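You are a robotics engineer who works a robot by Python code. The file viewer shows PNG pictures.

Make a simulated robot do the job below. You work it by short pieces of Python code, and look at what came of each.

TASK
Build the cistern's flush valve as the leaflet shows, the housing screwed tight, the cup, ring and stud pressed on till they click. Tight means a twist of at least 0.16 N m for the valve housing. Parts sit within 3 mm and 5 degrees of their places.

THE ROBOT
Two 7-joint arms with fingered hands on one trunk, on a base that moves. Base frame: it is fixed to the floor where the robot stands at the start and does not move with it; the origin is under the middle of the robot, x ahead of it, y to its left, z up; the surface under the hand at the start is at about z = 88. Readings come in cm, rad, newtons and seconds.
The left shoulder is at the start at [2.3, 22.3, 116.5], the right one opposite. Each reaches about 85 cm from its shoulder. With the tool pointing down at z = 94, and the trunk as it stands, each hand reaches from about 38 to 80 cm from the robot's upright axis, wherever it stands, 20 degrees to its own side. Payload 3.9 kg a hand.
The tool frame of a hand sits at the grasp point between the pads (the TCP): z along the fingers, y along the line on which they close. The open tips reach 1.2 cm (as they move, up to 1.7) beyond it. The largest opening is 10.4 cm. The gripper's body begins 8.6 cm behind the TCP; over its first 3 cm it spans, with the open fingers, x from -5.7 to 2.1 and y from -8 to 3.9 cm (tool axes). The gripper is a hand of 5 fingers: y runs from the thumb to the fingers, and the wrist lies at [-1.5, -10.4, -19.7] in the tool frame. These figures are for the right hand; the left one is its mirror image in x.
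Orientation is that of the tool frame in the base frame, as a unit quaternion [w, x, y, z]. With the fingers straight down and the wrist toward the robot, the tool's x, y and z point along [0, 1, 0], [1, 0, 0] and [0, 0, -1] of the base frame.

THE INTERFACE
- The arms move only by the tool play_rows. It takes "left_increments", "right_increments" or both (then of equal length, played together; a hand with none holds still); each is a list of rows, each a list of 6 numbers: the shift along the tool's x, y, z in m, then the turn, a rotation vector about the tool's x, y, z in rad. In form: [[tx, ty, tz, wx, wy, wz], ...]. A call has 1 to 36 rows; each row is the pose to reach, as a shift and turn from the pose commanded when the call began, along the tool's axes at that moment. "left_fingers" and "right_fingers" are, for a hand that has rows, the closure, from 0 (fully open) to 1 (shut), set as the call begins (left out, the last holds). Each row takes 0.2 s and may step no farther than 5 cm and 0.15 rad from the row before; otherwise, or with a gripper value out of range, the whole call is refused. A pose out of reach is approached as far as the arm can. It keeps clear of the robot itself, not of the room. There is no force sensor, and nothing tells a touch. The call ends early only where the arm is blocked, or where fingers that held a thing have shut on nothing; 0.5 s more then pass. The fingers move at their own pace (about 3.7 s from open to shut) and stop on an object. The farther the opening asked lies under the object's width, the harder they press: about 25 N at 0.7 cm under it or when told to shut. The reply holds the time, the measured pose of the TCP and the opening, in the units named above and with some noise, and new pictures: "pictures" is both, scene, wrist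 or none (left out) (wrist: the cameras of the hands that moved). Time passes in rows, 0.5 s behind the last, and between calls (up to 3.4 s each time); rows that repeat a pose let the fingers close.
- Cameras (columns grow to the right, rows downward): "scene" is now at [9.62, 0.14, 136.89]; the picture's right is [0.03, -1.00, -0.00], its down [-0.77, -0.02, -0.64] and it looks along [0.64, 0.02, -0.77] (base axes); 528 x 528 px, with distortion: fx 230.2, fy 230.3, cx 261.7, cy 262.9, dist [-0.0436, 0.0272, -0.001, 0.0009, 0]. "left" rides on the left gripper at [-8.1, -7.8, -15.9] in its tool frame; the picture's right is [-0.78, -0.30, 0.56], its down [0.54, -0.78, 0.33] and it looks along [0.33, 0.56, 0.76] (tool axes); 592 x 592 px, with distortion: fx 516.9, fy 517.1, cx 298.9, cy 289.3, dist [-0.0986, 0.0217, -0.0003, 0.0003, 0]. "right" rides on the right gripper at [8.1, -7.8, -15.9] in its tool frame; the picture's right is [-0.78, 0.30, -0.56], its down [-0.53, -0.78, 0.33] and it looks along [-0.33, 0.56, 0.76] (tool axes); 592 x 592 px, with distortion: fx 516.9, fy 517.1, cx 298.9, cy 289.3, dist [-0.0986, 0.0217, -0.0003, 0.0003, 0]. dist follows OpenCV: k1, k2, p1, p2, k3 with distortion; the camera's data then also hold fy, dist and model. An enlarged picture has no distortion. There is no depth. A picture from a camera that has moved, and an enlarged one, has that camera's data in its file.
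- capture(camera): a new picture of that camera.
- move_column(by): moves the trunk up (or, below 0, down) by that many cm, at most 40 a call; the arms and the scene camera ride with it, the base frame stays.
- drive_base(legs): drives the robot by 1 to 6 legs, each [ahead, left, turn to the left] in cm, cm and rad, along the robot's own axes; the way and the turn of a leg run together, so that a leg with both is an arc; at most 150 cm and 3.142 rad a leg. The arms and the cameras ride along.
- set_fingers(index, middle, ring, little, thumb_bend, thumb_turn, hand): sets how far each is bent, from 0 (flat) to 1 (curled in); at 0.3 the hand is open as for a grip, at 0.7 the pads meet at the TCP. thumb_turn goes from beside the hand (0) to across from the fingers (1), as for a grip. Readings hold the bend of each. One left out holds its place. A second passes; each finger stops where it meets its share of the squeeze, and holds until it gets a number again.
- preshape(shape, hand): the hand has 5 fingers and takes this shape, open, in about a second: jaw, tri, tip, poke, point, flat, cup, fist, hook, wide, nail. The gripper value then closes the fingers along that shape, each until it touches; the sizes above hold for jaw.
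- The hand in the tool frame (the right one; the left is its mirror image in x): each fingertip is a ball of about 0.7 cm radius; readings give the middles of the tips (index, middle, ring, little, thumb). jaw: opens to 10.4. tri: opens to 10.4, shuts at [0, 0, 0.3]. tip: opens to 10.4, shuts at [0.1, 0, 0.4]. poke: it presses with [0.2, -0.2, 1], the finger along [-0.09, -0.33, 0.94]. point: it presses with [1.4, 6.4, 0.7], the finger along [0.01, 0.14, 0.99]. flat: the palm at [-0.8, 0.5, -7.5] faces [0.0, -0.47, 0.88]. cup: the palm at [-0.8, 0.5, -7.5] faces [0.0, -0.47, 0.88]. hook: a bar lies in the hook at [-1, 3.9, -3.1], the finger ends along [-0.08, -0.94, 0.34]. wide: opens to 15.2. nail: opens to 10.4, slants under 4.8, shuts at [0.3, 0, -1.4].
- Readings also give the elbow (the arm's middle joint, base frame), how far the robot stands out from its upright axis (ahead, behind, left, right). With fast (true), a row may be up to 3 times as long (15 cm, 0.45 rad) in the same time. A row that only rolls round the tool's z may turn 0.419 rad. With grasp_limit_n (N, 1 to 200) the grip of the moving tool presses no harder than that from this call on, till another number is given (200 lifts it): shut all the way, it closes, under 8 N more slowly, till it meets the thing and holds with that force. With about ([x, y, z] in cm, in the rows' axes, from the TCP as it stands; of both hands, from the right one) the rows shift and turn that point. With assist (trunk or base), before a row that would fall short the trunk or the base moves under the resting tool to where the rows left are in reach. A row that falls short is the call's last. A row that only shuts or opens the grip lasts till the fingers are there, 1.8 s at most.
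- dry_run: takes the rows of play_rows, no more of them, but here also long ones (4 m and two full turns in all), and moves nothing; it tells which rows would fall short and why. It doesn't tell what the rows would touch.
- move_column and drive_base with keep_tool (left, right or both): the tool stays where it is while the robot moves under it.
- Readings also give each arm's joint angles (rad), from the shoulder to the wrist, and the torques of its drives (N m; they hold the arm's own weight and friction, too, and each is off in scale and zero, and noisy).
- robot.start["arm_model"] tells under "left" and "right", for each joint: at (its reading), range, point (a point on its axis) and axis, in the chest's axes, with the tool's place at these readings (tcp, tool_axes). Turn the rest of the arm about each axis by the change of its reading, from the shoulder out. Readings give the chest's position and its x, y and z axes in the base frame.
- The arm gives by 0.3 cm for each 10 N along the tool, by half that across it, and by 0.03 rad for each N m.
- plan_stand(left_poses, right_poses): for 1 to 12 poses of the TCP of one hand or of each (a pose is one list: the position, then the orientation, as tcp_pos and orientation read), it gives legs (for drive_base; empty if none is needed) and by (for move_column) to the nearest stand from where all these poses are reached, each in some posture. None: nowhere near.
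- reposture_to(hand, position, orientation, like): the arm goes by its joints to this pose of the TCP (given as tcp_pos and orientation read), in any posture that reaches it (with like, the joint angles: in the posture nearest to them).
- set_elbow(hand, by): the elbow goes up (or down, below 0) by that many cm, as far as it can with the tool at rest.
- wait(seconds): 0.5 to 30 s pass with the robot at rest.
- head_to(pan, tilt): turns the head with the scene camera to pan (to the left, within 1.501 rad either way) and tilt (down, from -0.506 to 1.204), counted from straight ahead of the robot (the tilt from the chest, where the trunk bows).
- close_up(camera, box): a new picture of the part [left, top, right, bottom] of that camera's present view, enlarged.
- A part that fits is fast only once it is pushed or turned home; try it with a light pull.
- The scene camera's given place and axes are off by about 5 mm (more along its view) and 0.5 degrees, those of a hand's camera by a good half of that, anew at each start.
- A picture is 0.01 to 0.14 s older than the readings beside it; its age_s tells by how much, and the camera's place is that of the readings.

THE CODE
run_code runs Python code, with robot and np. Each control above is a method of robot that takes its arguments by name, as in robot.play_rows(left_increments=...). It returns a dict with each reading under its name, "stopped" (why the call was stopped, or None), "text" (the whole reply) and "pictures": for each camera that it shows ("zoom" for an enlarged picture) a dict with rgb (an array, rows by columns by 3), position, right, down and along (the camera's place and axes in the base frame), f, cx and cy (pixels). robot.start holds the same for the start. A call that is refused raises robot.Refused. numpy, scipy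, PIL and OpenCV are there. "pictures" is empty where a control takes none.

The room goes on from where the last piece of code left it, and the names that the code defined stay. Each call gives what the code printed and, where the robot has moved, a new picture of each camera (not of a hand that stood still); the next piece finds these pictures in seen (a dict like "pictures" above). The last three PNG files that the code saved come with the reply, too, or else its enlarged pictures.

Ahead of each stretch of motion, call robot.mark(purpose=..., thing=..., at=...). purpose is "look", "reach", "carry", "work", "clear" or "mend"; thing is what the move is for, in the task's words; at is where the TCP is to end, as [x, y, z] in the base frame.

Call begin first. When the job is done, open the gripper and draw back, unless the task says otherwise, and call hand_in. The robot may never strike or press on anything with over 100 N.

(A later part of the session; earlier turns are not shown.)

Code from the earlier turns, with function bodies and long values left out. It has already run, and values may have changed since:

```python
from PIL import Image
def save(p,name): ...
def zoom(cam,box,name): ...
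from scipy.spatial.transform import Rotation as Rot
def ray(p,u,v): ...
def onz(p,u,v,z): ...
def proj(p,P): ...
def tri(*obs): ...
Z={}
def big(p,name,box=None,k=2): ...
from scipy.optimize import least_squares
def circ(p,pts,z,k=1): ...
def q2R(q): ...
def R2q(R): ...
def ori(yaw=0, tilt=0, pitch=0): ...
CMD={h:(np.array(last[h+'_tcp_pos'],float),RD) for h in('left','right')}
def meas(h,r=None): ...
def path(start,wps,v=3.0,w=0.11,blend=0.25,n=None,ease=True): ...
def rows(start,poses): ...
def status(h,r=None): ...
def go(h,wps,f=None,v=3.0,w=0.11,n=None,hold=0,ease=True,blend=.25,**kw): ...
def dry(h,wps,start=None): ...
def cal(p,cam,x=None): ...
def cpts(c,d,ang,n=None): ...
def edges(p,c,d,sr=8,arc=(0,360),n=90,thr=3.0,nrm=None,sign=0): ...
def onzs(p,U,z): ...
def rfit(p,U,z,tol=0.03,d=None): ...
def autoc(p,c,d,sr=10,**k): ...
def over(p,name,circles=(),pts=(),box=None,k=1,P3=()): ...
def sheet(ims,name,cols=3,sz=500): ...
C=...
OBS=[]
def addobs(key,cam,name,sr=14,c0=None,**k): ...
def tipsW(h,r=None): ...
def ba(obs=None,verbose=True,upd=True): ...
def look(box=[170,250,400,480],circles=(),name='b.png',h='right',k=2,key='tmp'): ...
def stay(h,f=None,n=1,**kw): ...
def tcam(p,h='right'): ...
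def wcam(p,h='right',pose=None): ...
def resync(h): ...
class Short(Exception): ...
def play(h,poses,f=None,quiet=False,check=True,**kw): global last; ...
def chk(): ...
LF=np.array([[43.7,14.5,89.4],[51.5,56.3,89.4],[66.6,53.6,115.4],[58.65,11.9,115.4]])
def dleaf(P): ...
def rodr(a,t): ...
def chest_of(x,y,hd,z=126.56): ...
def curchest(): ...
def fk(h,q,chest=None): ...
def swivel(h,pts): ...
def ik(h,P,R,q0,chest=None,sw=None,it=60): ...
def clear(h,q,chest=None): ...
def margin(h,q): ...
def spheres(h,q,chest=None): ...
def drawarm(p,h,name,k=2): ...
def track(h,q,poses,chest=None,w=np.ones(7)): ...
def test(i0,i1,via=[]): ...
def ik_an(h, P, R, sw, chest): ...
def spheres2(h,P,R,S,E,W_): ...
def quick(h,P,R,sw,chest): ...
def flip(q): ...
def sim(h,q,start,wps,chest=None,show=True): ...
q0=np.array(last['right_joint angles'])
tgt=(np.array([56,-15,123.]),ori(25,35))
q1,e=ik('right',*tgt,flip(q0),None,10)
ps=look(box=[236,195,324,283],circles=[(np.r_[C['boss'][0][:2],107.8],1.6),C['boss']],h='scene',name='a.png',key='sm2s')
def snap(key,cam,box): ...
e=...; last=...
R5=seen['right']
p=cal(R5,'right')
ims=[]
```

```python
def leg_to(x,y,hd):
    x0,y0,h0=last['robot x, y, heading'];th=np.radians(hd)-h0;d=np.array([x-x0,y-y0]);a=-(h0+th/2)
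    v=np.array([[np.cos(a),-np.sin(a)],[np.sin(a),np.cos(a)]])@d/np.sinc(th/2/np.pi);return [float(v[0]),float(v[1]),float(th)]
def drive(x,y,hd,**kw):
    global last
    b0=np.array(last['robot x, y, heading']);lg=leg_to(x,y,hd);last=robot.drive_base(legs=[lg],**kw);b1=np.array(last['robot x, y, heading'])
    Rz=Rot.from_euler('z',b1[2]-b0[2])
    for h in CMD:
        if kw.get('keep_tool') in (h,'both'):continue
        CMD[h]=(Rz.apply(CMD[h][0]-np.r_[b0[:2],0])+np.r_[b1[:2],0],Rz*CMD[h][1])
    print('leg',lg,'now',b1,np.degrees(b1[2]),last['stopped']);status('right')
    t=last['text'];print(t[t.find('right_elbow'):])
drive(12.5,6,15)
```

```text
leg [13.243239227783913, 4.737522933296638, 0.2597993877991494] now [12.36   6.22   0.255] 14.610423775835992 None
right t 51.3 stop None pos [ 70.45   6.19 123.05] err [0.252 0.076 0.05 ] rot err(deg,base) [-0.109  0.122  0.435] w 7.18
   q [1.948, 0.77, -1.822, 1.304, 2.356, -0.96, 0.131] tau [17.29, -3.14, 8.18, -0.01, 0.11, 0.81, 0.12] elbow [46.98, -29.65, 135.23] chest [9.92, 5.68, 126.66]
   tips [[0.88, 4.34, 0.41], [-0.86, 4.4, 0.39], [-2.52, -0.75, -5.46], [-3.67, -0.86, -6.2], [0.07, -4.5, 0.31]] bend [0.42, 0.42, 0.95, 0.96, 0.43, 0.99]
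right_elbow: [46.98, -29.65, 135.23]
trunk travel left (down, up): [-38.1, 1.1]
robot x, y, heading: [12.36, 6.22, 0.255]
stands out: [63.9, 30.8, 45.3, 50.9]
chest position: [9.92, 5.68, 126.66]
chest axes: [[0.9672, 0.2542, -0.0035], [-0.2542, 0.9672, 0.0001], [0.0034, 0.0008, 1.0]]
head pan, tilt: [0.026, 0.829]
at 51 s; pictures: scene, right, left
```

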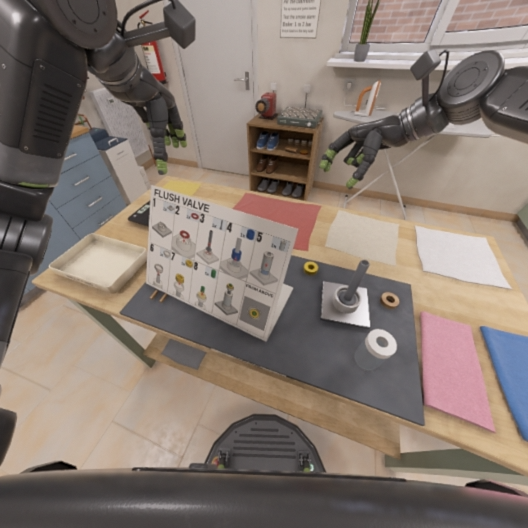

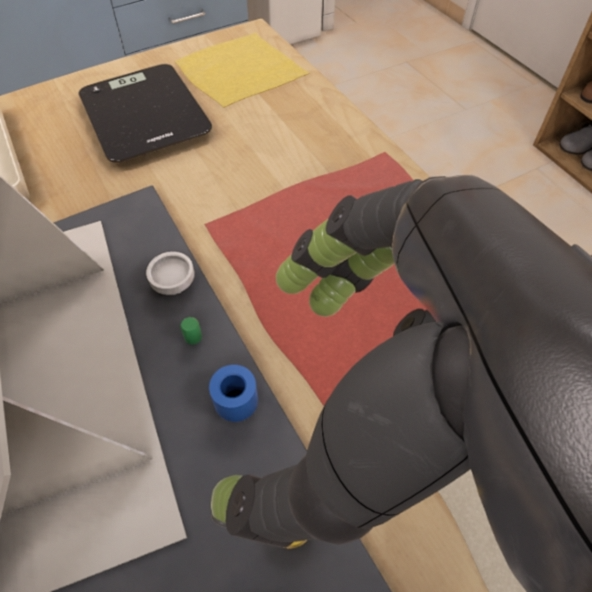

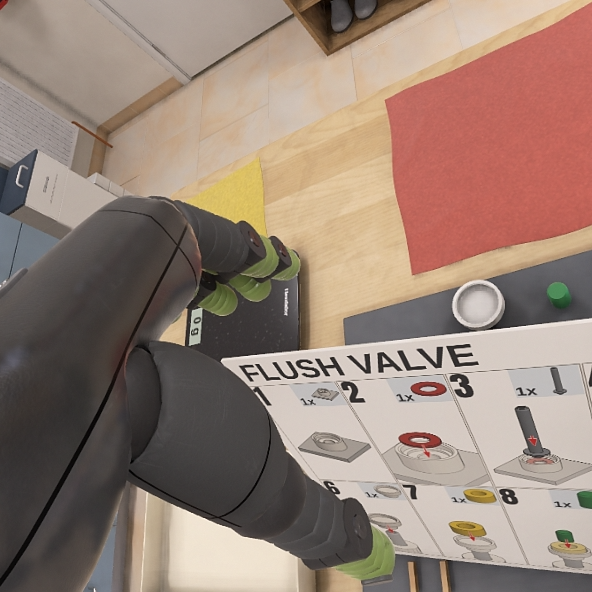

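```python
def around(key,cam,P,half=None):
    p=cal(seen[cam],cam);u=proj(p,P)[0];W=p['rgb'].shape[0];half=half or W//12+1
    x=int(np.clip(u[0]-half,0,W-2*half));y=int(np.clip(u[1]-half,0,W-2*half));return snap(key,cam,[x,y,x+2*half,y+2*half])
C['stud']=(np.array([72.65,29.4,92.25]),1.62);ims=[];NEW=[]
c,d,U=autoc(cal(Z['d1'],'right'),onz(cal(Z['d1'],'right'),382,394,92.25),1.62,8,sign=-1);print(c,d);OBS.append(('d1','right','stud',U))
for cam,nm,k in [('right','blue',{}),('right','cup',{}),('right','stud',dict(sign=-1)),('left','cup',{}),('left','stud',dict(sign=-1)),('scene','boss',{}),('scene','yel',{}),('scene','hhole',{}),('scene','stop2',dict(sign=1))]:
    key='e_'+cam+nm;p=around(key,cam,C[nm][0])
    try:
        c,d,U=autoc(p,*C[nm],20 if cam!='scene' else 9,**k);print(cam,nm,c-C[nm][0],round(d,3),len(U));ims.append(over(p,None,circles=[C[nm]],pts=[U]));NEW.append((key,cam,nm,U))
    except Exception as e:print(cam,nm,e);ims.append(over(p,None,circles=[C[nm]]))
sheet(ims,'a.png',5,380)
p=cal(seen['right'],'right');print(onz(p,151,457,89.5),onz(p,103,269,89.5),onz(p,187,538,89.5),[onz(p,3,401,z) for z in(100,105,110)])
p=cal(seen['left'],'left');print('TL',onz(p,221,358,115.4),onz(p,590,319,115.4),tri((p,221,358),(cal(seen['scene'],'scene'),151,185)))
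```

```text
[72.595 29.317 92.25 ] 1.7006306659751893
right blue [-0.004 -0.149  0.   ] 4.605 90
right cup [-0.053 -0.163  0.   ] 5.406 89
right stud [0.038 0.075 0.   ] 1.728 64
left cup [-0.151  0.035  0.   ] 5.419 90
left stud [-0.116  0.339  0.   ] 1.716 72
scene boss [-0.029 -0.043  0.   ] 7.185 75
scene yel [-0.019 -0.045  0.   ] 4.418 90
scene hhole [-0.046 -0.056  0.   ] 2.491 90
scene stop2 [-0.038 -0.043  0.   ] 1.592 90
[62.903 19.444 89.5  ] [67.456 44.255 89.5  ] [62.507 10.798 89.5  ] [array([ 54.761,  26.253, 100.   ]), array([ 56.209,  22.855, 105.   ]), array([ 57.657,  19.458, 110.   ])]
TL [ 66.247  53.585 115.4  ] [ 61.421  27.559 115.4  ] (array([ 66.162,  53.371, 115.592]), [0.03787929486706555, 0.03787929486706708])
at 51 s; pictures: a.png
```

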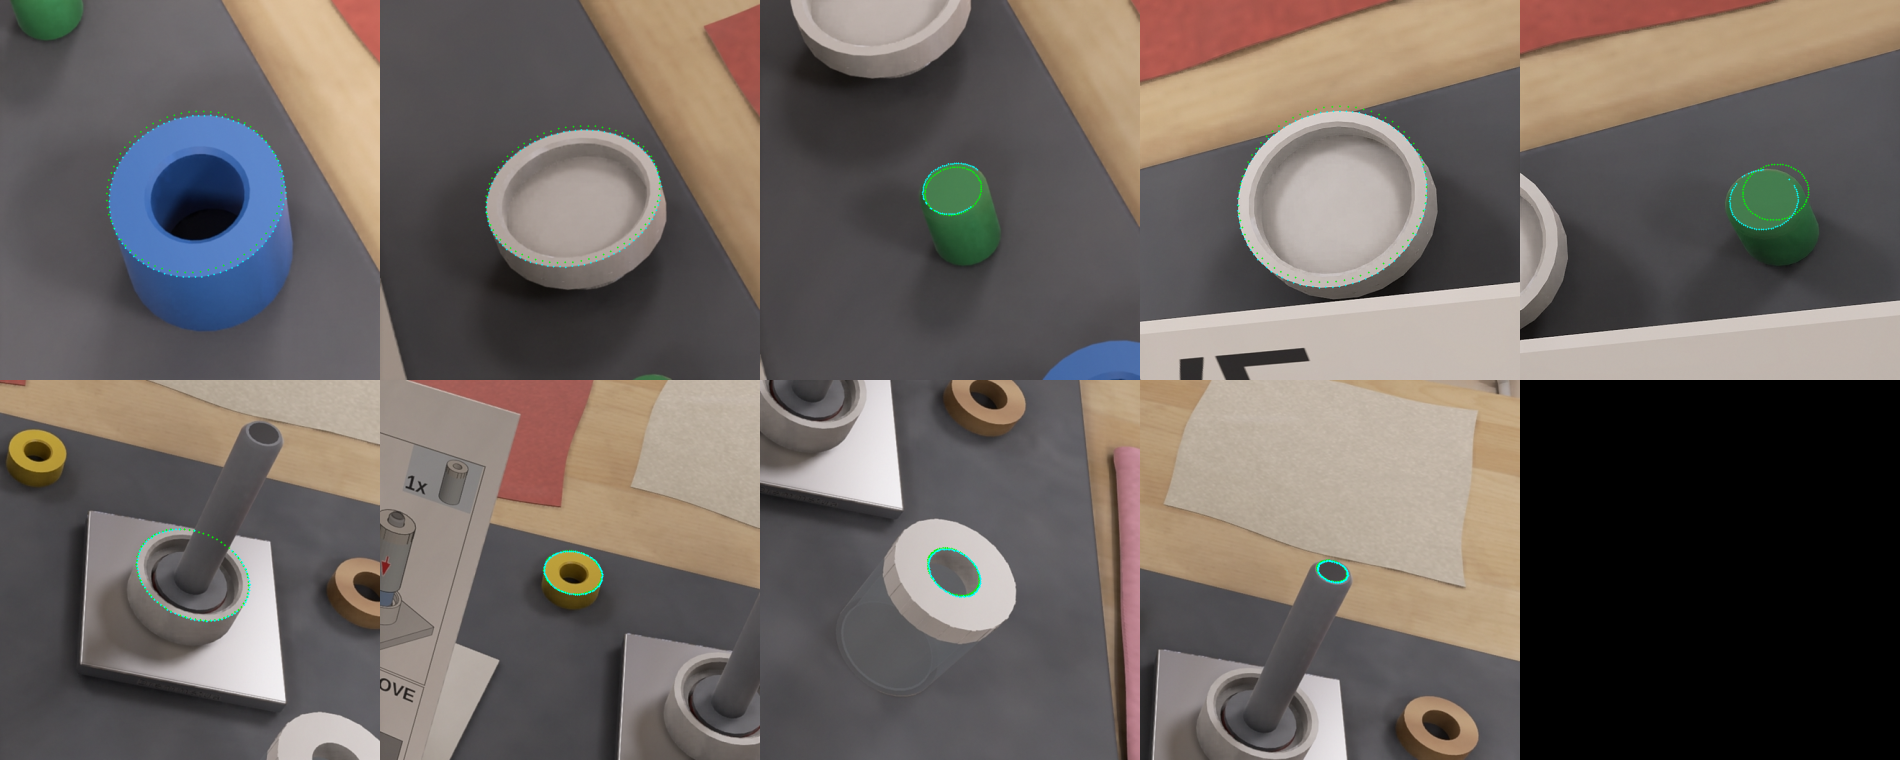

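```python
OBS+=NEW;ba();LF[2]=[66.25,53.5,115.5]
Rb=ori(40,35);CMD['right']=(np.array([70.42,6.2,123.05]),Rot.from_euler('z',0.25,degrees=True)*CMD['right'][1])
gb=np.r_[C['blue'][0][:2],91.75]-Rb.apply([0,0,.37]);print(gb)
wps=[(gb+[0,-1.5,10],Rb),(gb+[0,0,3.5],Rb)]
sim('right',last['right_joint angles'],CMD['right'],wps+[(gb,Rb)])
robot.mark(purpose='reach',thing='blue float',at=[float(x) for x in gb])
go('right',wps,hold=1)
p=look(box=[120,280,380,540],circles=[C['blue']],key='f1');print(autoc(p,*C['blue'],25)[:2],autoc(wcam(Z['f1']),*C['blue'],25)[:2])
```

```text
scene [ 0.041  0.068  0.282 -0.326 -0.184  0.259] +- [0.086 0.082 0.061 0.075 0.082 0.064]
left [-0.128 -0.282 -0.016 -0.027 -0.112 -0.263] +- [0.084 0.084 0.098 0.123 0.124 0.089]
right [ 0.352  0.223  0.485 -0.161  0.197  0.24 ] +- [0.05  0.049 0.061 0.068 0.065 0.066]
blue [72.997 20.39  93.029  4.597] +- [0.071 0.064 0.096 0.011]
boss [60.491 -4.229 93.944  7.186] +- [0.06  0.042 0.073 0.011]
cup [74.093 37.803 91.974  5.418] +- [0.083 0.103 0.125 0.016]
flange [ 65.16  -16.886  91.229   4.582] +- [0.086 0.051 0.09  0.014]
hhole [ 46.178 -10.358  99.653   2.489] +- [0.055 0.04  0.067 0.009]
stop [ 65.165 -16.895 105.841   1.594] +- [0.085 0.048 0.072 0.01 ]
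stop2 [ 60.473  -4.321 107.851   1.594] +- [0.055 0.041 0.058 0.009]
stud [72.721 29.727 92.09   1.723] +- [0.076 0.084 0.112 0.011]
wash [ 42.194 -18.353  89.588   4.716] +- [0.062 0.053 0.109 0.019]
yel [71.103  7.08  91.05   4.4  ] +- [0.069 0.054 0.084 0.009]
cost 44.718625696813916 825 worst pose []
[73.134 20.228 92.053]
   [ 73.134  18.728 102.053] q [ 1.52  0.41 -1.81  0.99  2.34 -0.65 -0.06] sw 12 err 0.0 minclear (8.6, 'thumb') margin (0.51, 5)
   [73.134 20.228 95.553] q [ 1.38  0.32 -1.77  0.83  2.36 -0.63 -0.19] sw 9 err 0.0 minclear (7.1, 'cam') margin (0.5, 5)
   [73.134 20.228 92.053] q [ 1.3   0.27 -1.73  0.73  2.38 -0.63 -0.28] sw 7 err 0.0 minclear (7.3, 'cam') margin (0.48, 5)
right t 55.1 stop None pos [72.96 20.17 95.49] err [-0.174 -0.058 -0.063] rot err(deg,base) [ 0.118  0.174 -0.262] w 7.18
   q [1.377, 0.326, -1.759, 0.853, 2.344, -0.62, -0.168] tau [19.71, -0.83, 6.33, 1.43, 0.08, 0.55, 0.09] elbow [51.31, -15.34, 120.23] chest [9.88, 5.72, 126.7]
   tips [[0.88, 4.34, 0.41], [-0.86, 4.4, 0.39], [-2.52, -0.75, -5.46], [-3.67, -0.86, -6.2], [0.07, -4.5, 0.31]] bend [0.42, 0.42, 0.95, 0.96, 0.43, 0.99]
(array([72.968, 20.337, 93.029]), np.float64(4.578996577485973)) (array([72.922, 20.525, 93.029]), np.float64(4.596159093214132))
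at 55 s; pictures: scene, right, b.png
```

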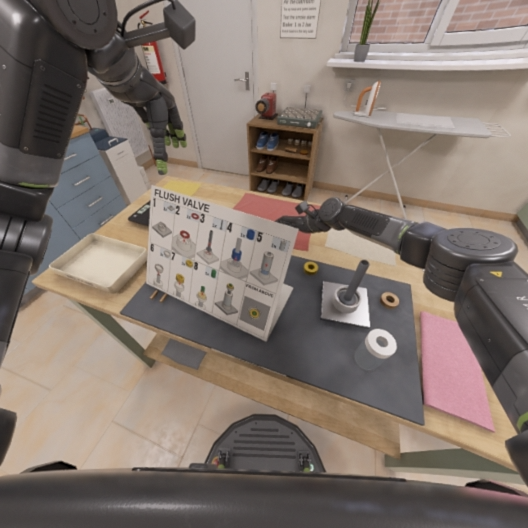

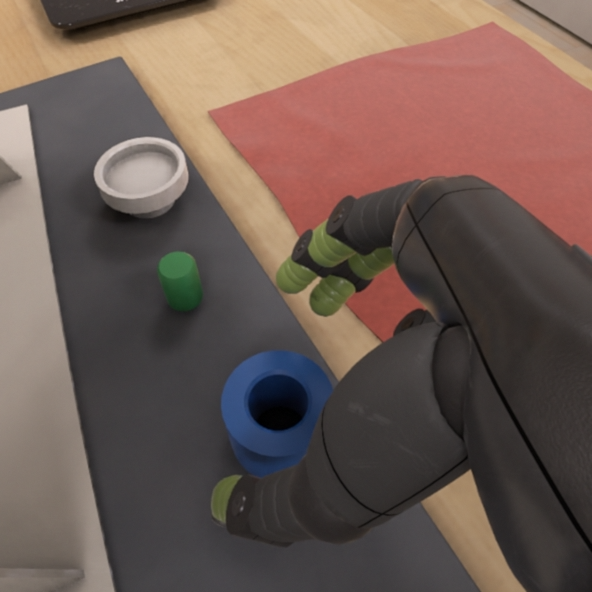

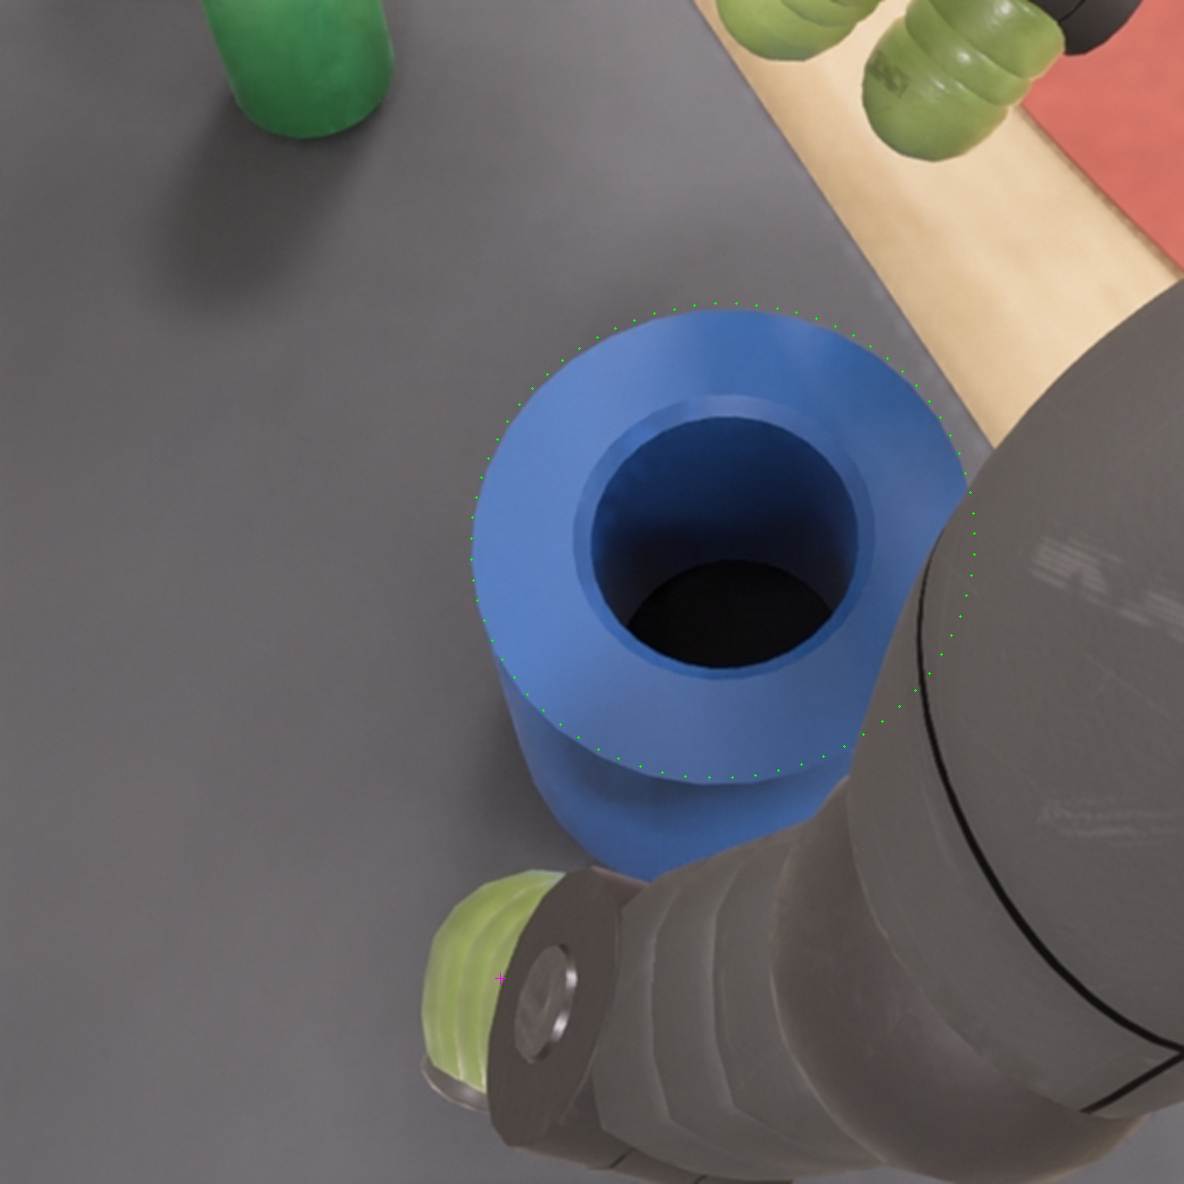

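```python
ims=[]
snap('g1','right',[85,120,200,235]);snap('g2','right',[130,232,230,332]);addobs('g1','right','cup',15);addobs('g2','right','stud',15,sign=-1);addobs('f1','right','blue',10)
pp=cal(Z['g1'],'right');c=autoc(pp,*C['cup'],15)[0];a=over(pp,None,circles=[(c,5.41),(c,4.75),(c-[0,0,.15],4.45),(c-[0,0,.9],4.45),(c-[0,0,1.25],5.41),(c-[0,0,2.72],3.1)],k=2)
pp=cal(Z['g2'],'right');c=autoc(pp,*C['stud'],15,sign=-1)[0];b=over(pp,None,circles=[(c,1.7),(c-[0,0,.2],1.93),(c-[0,0,2.85],1.93)],k=2)
Image.fromarray(np.hstack([a[150:1050,100:1100],b[150:1050,250:950]])).save('a.png')
CMD['right']=(CMD['right'][0]+[-.1,-.13,-.05],Rot.from_euler('z',-0.2,degrees=True)*CMD['right'][1])
go('right',[(gb,Rb)],v=1.2,f=0.44,grasp_limit_n=8)
stay('right',1.0,2)
p=look(box=[170,230,430,490],circles=[C['blue']],key='f2')
```

```text
g1 cup [74.066 37.671 91.974] 5.387 90
g2 stud [72.685 29.629 92.09 ] 1.699 82
f1 blue [72.968 20.337 93.029] 4.579 75
right t 56.3 stop None pos [73.25 20.29 92.05] err [ 0.116  0.062 -0.003] rot err(deg,base) [0.062 0.245 0.303] w 5.69
   q [1.29, 0.272, -1.695, 0.728, 2.349, -0.651, -0.274] tau [19.76, -0.65, 5.92, 1.9, 0.19, 0.47, 0.06] elbow [50.8, -13.92, 117.62] chest [9.88, 5.73, 126.7]
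   tips [[0.86, 3.63, 0.42], [-0.93, 3.62, 0.46], [-2.52, -0.75, -5.46], [-3.67, -0.96, -6.16], [-0.02, -3.61, 0.36]] bend [0.48, 0.48, 0.95, 0.96, 0.49, 1.0]
right t 58.3 stop None pos [73.25 20.26 92.05] err [ 0.116  0.032 -0.003] rot err(deg,base) [0.062 0.245 0.303] w 3.86
   q [1.29, 0.274, -1.696, 0.73, 2.347, -0.649, -0.274] tau [20.07, -1.03, 6.04, 1.4, 0.22, 0.35, 0.07] elbow [50.8, -13.92, 117.62] chest [9.88, 5.72, 126.7]
   tips [[0.91, 2.62, 0.46], [-0.91, 2.62, 0.41], [-2.43, -0.69, -6.27], [-3.61, -0.71, -6.85], [0.0, -2.8, 0.36]] bend [0.55, 0.56, 1.0, 1.0, 0.55, 1.0]
at 58 s; pictures: scene, right, a.png, b.png
```

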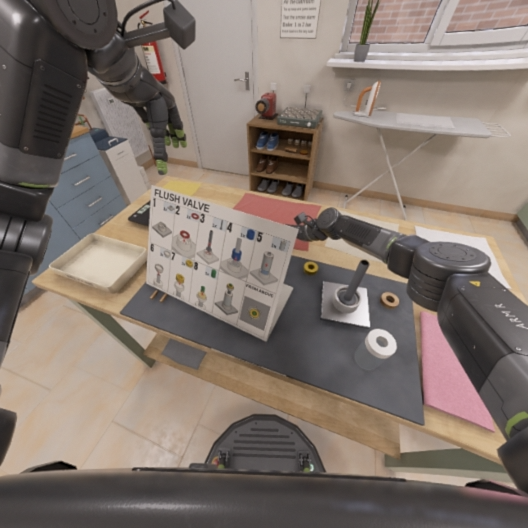

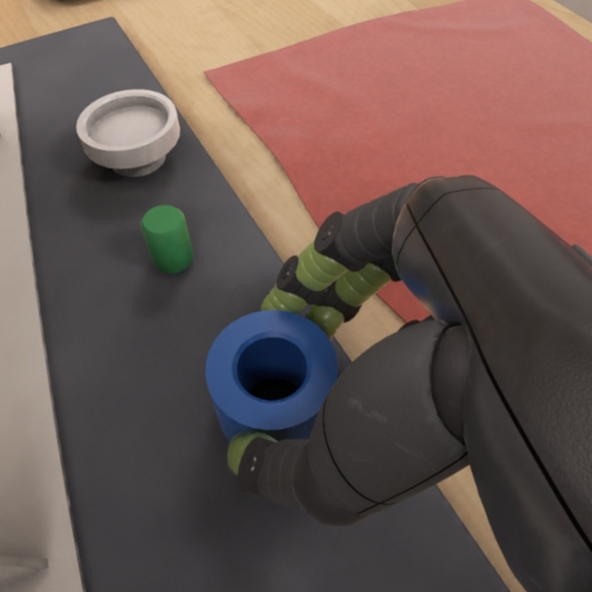

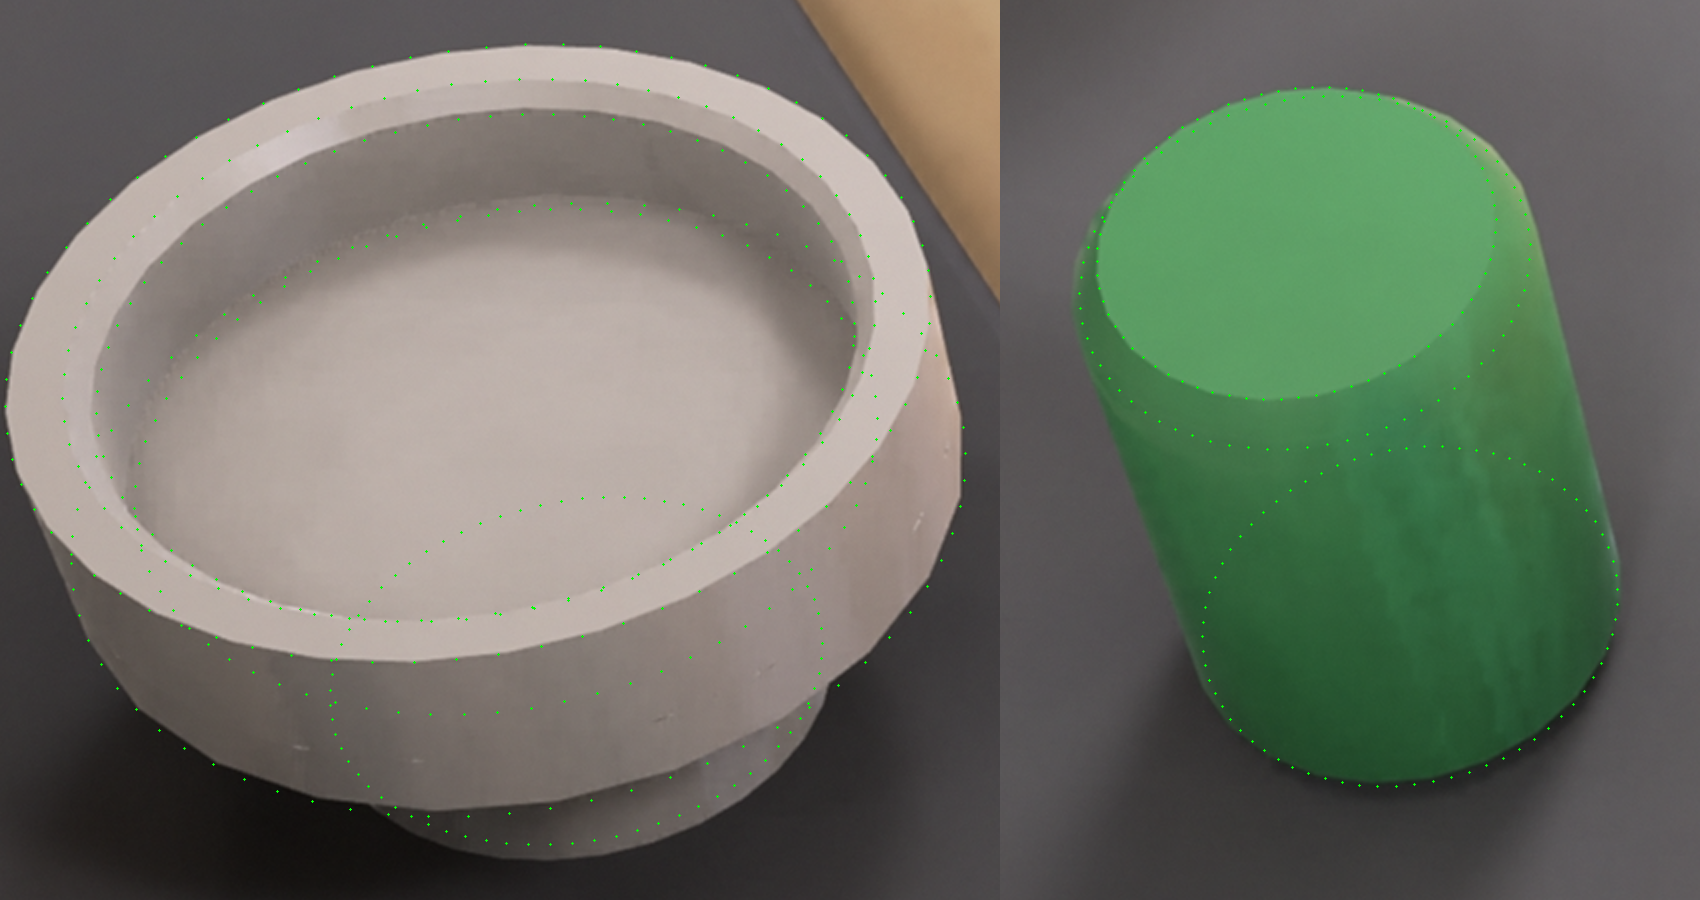

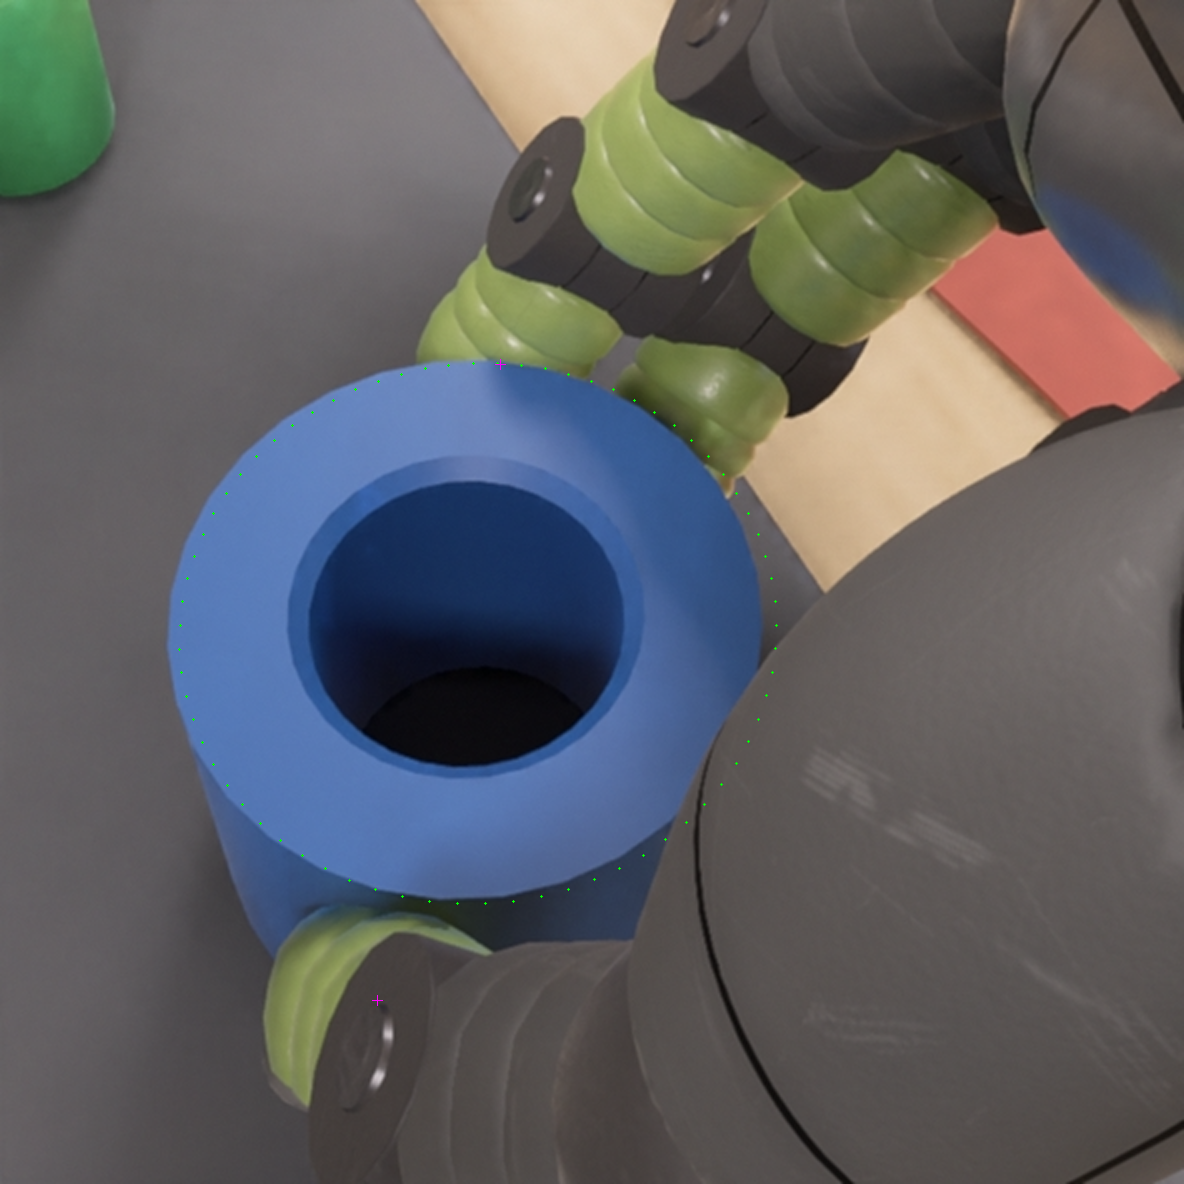

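```python
TOP=[107.85,1.2]
def clear(h,q,chest=None):
    sp=spheres(h,q,chest);P=np.array([s_[0] for s_ in sp]);r=np.array([s_[1] for s_ in sp]);d=dleaf(P)-r;i=d.argmin()
    Q=P-np.r_[C['stop2'][0][:2],0];Q[:,2]=np.maximum(P[:,2]-TOP[0],0);hz=np.maximum(np.linalg.norm(Q[:,:2],axis=1)-TOP[1],0);d2=np.hypot(hz,Q[:,2])-r
    d2=np.where([s_[2] in('upper','fore','cam') for s_ in sp],d2,99);j=d2.argmin()
    return (round(float(d[i]),1),sp[i][2]) if d[i]<d2[j] else (round(float(d2[j]),1),sp[j][2]+'-stem')
def fitpart(views,c0,n0=(0,0,1),srs=(10,5,3),fixz=None,fixn=False,zs=0.05):
    # views: list of (p,[(dz,dia,kw)...]); dz along the axis from c
    x=np.r_[c0,np.array(n0[:2])/n0[2]].astype(float);xn=x[3:].copy()
    for sr in srs:
        n=np.r_[x[3:],1];n/=np.linalg.norm(n);E=[]
        for p,cs_ in views:
            for dz,d,kw in cs_:
                kw=dict(kw);k=kw.pop('k',1);U=edges(p,x[:3]+n*dz,d,max(2,sr*k),nrm=n,**kw)
                if len(U):E.append((p,dz,d,U,onzs(p,U,p['position'][2]-1)-p['position']))
        def res(x):
            n=np.r_[x[3:],1];n/=np.linalg.norm(n);o=[]
            for p,dz,d,U,D in E:
                c=x[:3]+n*dz;t=((c-p['position'])@n)/(D@n);o.append((np.linalg.norm(p['position']+D*t[:,None]-c,axis=1)-d/2)/0.02/3)
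            if fixz is not None:o.append([(x[2]-fixz)/zs/3]*9)
            if fixn:o.append(np.tile((x[3:]-xn)/0.01/3,9))
            return np.concatenate(o)
        x=least_squares(res,x,loss='cauchy',f_scale=0.5 if sr>4 else 0.3).x
    n=np.r_[x[3:],1];n/=np.linalg.norm(n);return x[:3],n
def tiltdeg(n):return np.degrees(np.arctan(np.array(n[:2])/n[2]))
pw=wcam(Z['f2']);c,d,_=autoc(pw,*C['blue'],15);print(c,d,autoc(pw,c,2.78,5)[:2],autoc(pw,c-[0,0,.15],2.46,5)[:2])
FL=[(0,4.59,{}),(0,2.77,{'k':.5}),(-.16,2.46,{'k':.5})]
c,n=fitpart([(pw,FL)],c);print(c,tiltdeg(n));P,R=meas('right');inh=R.inv().apply(c-P);print(inh)
robot.mark(purpose='carry',thing='blue float',at=[60.7,-4.5,96.1])
tb=np.r_[C['stop2'][0][:2],113.3]-Rb.apply(inh)-[.08,.03,0]
wps=[(gb+[0,0,5],Rb),((72,12,109),Rb),((66,0,113.3),Rb),(tb,Rb)]
sim('right',last['right_joint angles'],CMD['right'],wps)
go('right',wps,v=2.5,blend=.45,hold=1)
P,R=meas('right');c0=P+R.apply(inh)
p=look(box=[130,270,400,540],circles=[C['stop2'],C['boss'],(c0,4.59)],key='f3')
ps=look(box=[318,215,406,303],circles=[C['stop2'],C['boss'],(c0,4.59),(c0-[0,0,3.8],4.59)],h='scene',name='a.png',key='f3s')
```

```text
[73.017 20.524 93.029] 4.603623152744006 (array([73.022, 20.518, 93.029]), np.float64(2.7732135653959995)) (array([73.021, 20.52 , 92.879]), np.float64(2.4636189475770593))
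[73.019 20.513 93.043] [ 0.176 -0.527]
[ 0.852 -0.015 -0.614]
   [73.134 20.228 97.053] q [ 1.4   0.33 -1.75  0.86  2.32 -0.64 -0.14] sw 9 err 0.0 minclear (1.5, 'fore-stem') margin (0.52, 5)
   [ 72  12 109] q [ 1.65  0.63 -1.8   1.22  2.3  -0.73  0.03] sw 11 err 0.0 minclear (5.6, 'fore-stem') margin (0.55, 5)
   [ 66.    0.  113.3] q [ 1.8   1.04 -1.83  1.6   2.26 -0.81  0.06] sw 7 err 0.0 minclear (10.2, 'thumb') margin (0.57, 5)
   [ 60.627  -4.605 112.308] q [ 1.83  1.25 -1.86  1.82  2.2  -0.81  0.08] sw 5 err 0.0 minclear (12.1, 'fing') margin (0.61, 5)
right t 63.5 stop None pos [ 60.78  -4.72 112.28] err [ 0.153 -0.115 -0.028] rot err(deg,base) [0.03  0.259 0.204] w 3.85
   q [1.866, 1.243, -1.894, 1.81, 2.225, -0.815, 0.063] tau [10.88, -4.58, 8.66, 0.87, 0.14, 0.78, 0.09] elbow [38.62, -41.29, 129.56] chest [9.74, 5.59, 126.58]
   tips [[0.91, 2.62, 0.46], [-0.92, 2.47, 0.36], [-2.5, -0.53, -6.44], [-3.78, -0.67, -6.97], [0.12, -2.84, 0.32]] bend [0.55, 0.56, 1.0, 1.0, 0.55, 1.0]
at 64 s; pictures: scene, right, b.png, a.png
```

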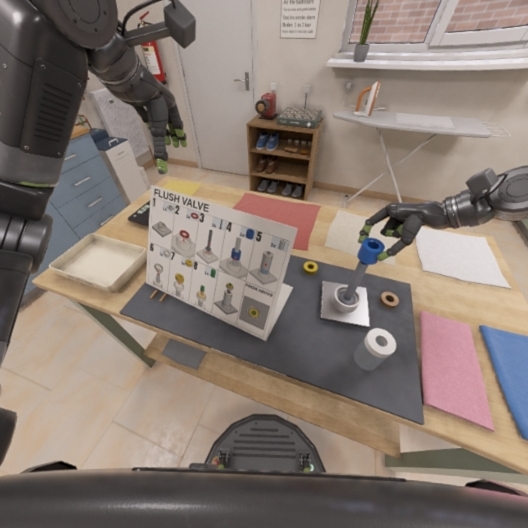

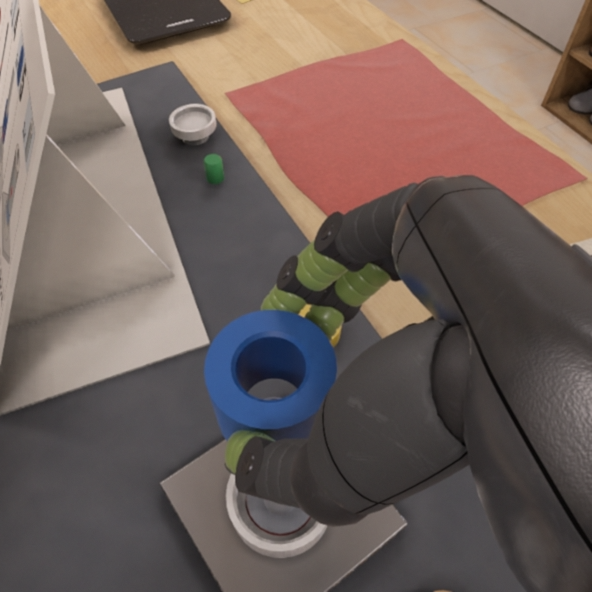

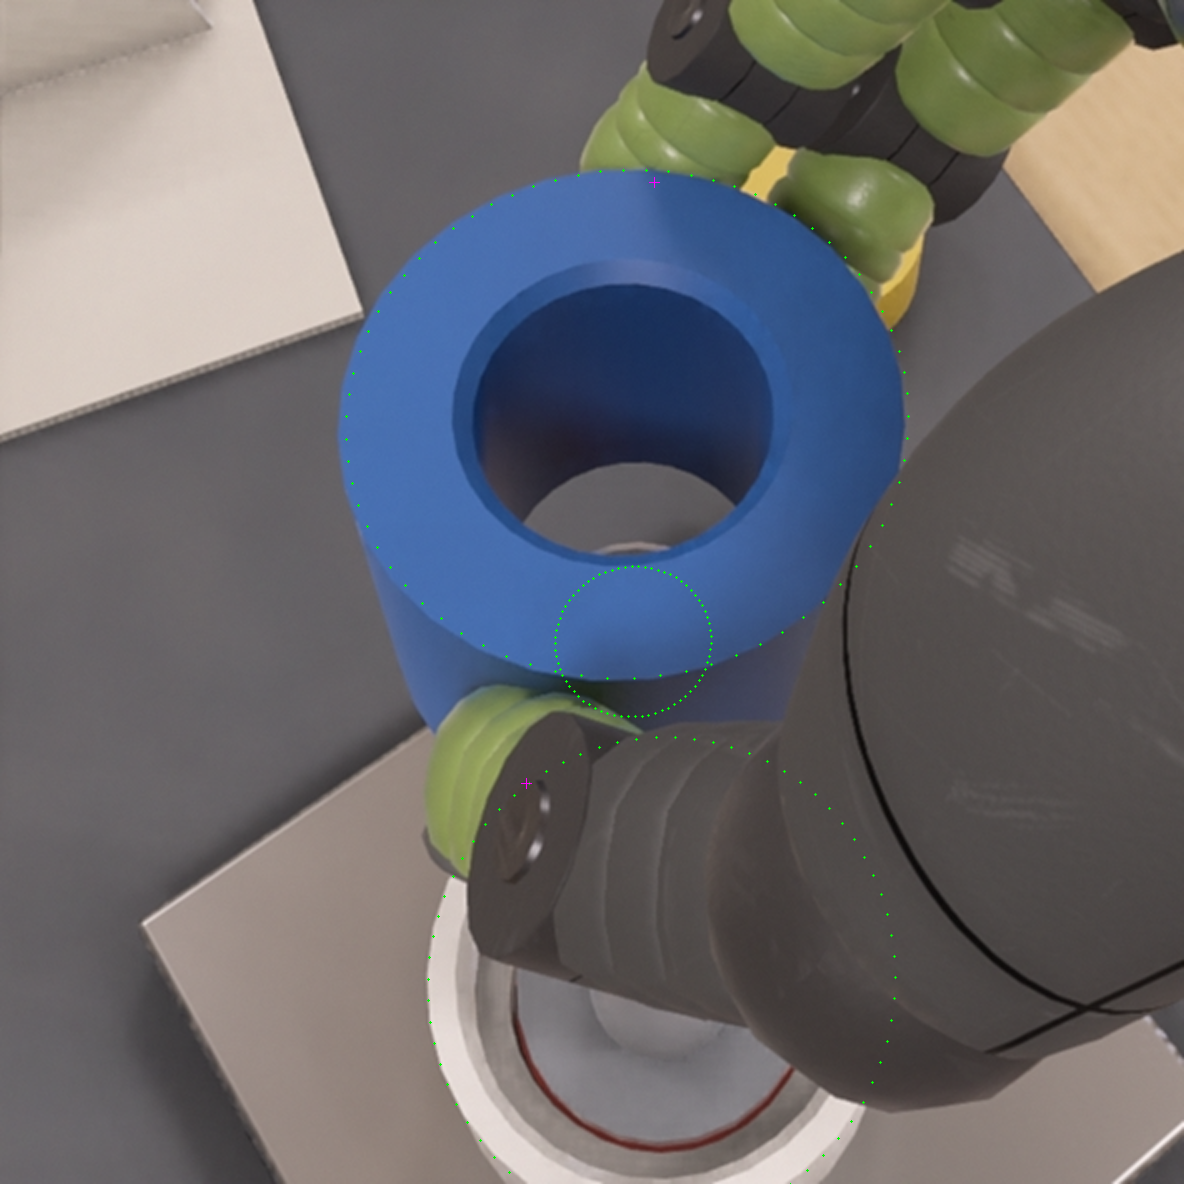

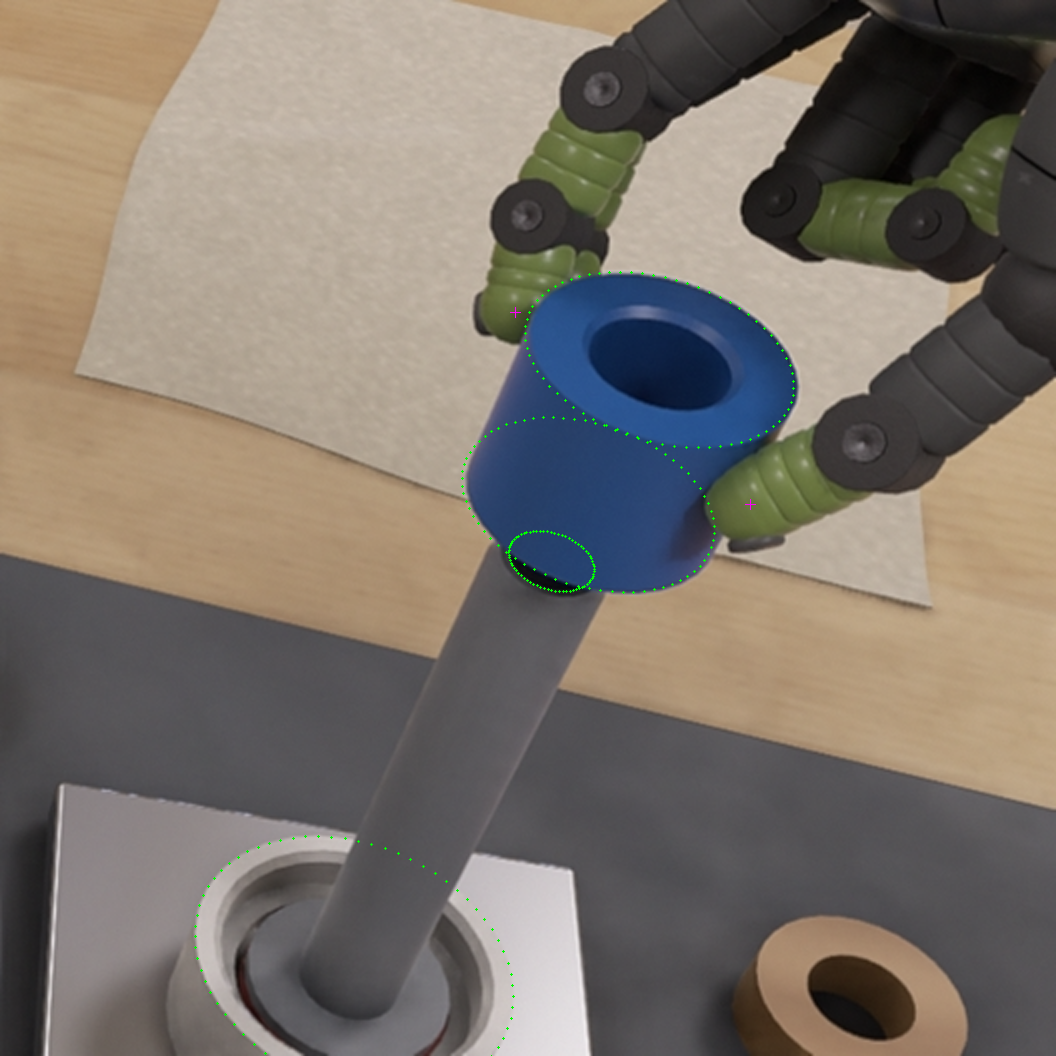

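```python
FLb=FL+[(-3.64,2.46,{'k':.6,'arc':(0,70)})]
FLs=[(0,4.59,{'k':.4}),(-.16,2.46,{'k':.3}),(-3.8,4.59,{'k':.4,'arc':(90,250)})]
c,n=fitpart([(p,FLb),(ps,FLs)],c0);print(c,tiltdeg(n),c-3.8*n)
for v in [(p,FLb),(ps,FLs)]:
    c_,n_=fitpart([v],c0,fixz=c[2]);print(c_,tiltdeg(n_),c_-3.8*n_)
print(autoc(p,*C['boss'],6,arc=(100,290))[:2],autoc(ps,*C['boss'],3)[:2],C['stop2'],C['boss'])
dxy=C['stop2'][0][:2]-(c-3.8*n)[:2];print(dxy)
if np.abs(dxy).max()<.3 and np.abs(tiltdeg(n)).max()<2:
    xy=CMD['right'][0][:2]+dxy
    go('right',[(np.r_[xy,111.4],Rb),(np.r_[xy,108],Rb)],v=0.7)
    P,R=meas('right');c0=P+R.apply(inh)
    p=look(box=[130,270,400,540],circles=[C['stop2'],C['boss'],(c0,4.59)],key='f3')
    ps=look(box=[318,215,406,303],circles=[C['stop2'],C['boss'],(c0,4.59),(c0-[0,0,3.8],4.59)],h='scene',name='a.png',key='f3s')
```

```text
[ 60.485  -4.49  113.358] [ 0.428 -0.277] [ 60.456  -4.471 109.558]
[ 60.49   -4.483 113.359] [ 0.435 -0.168] [ 60.461  -4.472 109.559]
[ 60.551  -4.541 113.28 ] [ 0.547 -0.231] [ 60.514  -4.526 109.48 ]
(array([60.5  , -4.186, 93.944]), np.float64(7.182346489893506)) (array([60.519, -4.235, 93.944]), np.float64(7.183406796321832)) (array([ 60.473,  -4.321, 107.851]), np.float64(1.593905379498401)) (array([60.491, -4.229, 93.944]), np.float64(7.186300423078365))
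[0.016 0.151]
right t 65.6 stop None pos [ 60.81  -4.44 108.05] err [0.167 0.015 0.05 ] rot err(deg,base) [0.03  0.259 0.204] w 3.86
   q [1.758, 1.234, -1.901, 1.805, 2.22, -0.73, -0.005] tau [11.15, -3.23, 8.52, 0.9, 0.15, 0.7, -0.02] elbow [38.99, -41.3, 128.38] chest [9.74, 5.59, 126.58]
   tips [[0.91, 2.62, 0.46], [-0.92, 2.47, 0.36], [-2.5, -0.53, -6.44], [-3.78, -0.67, -6.97], [0.12, -2.84, 0.32]] bend [0.55, 0.56, 1.0, 1.0, 0.55, 1.0]
at 66 s; pictures: scene, right, b.png, a.png
```

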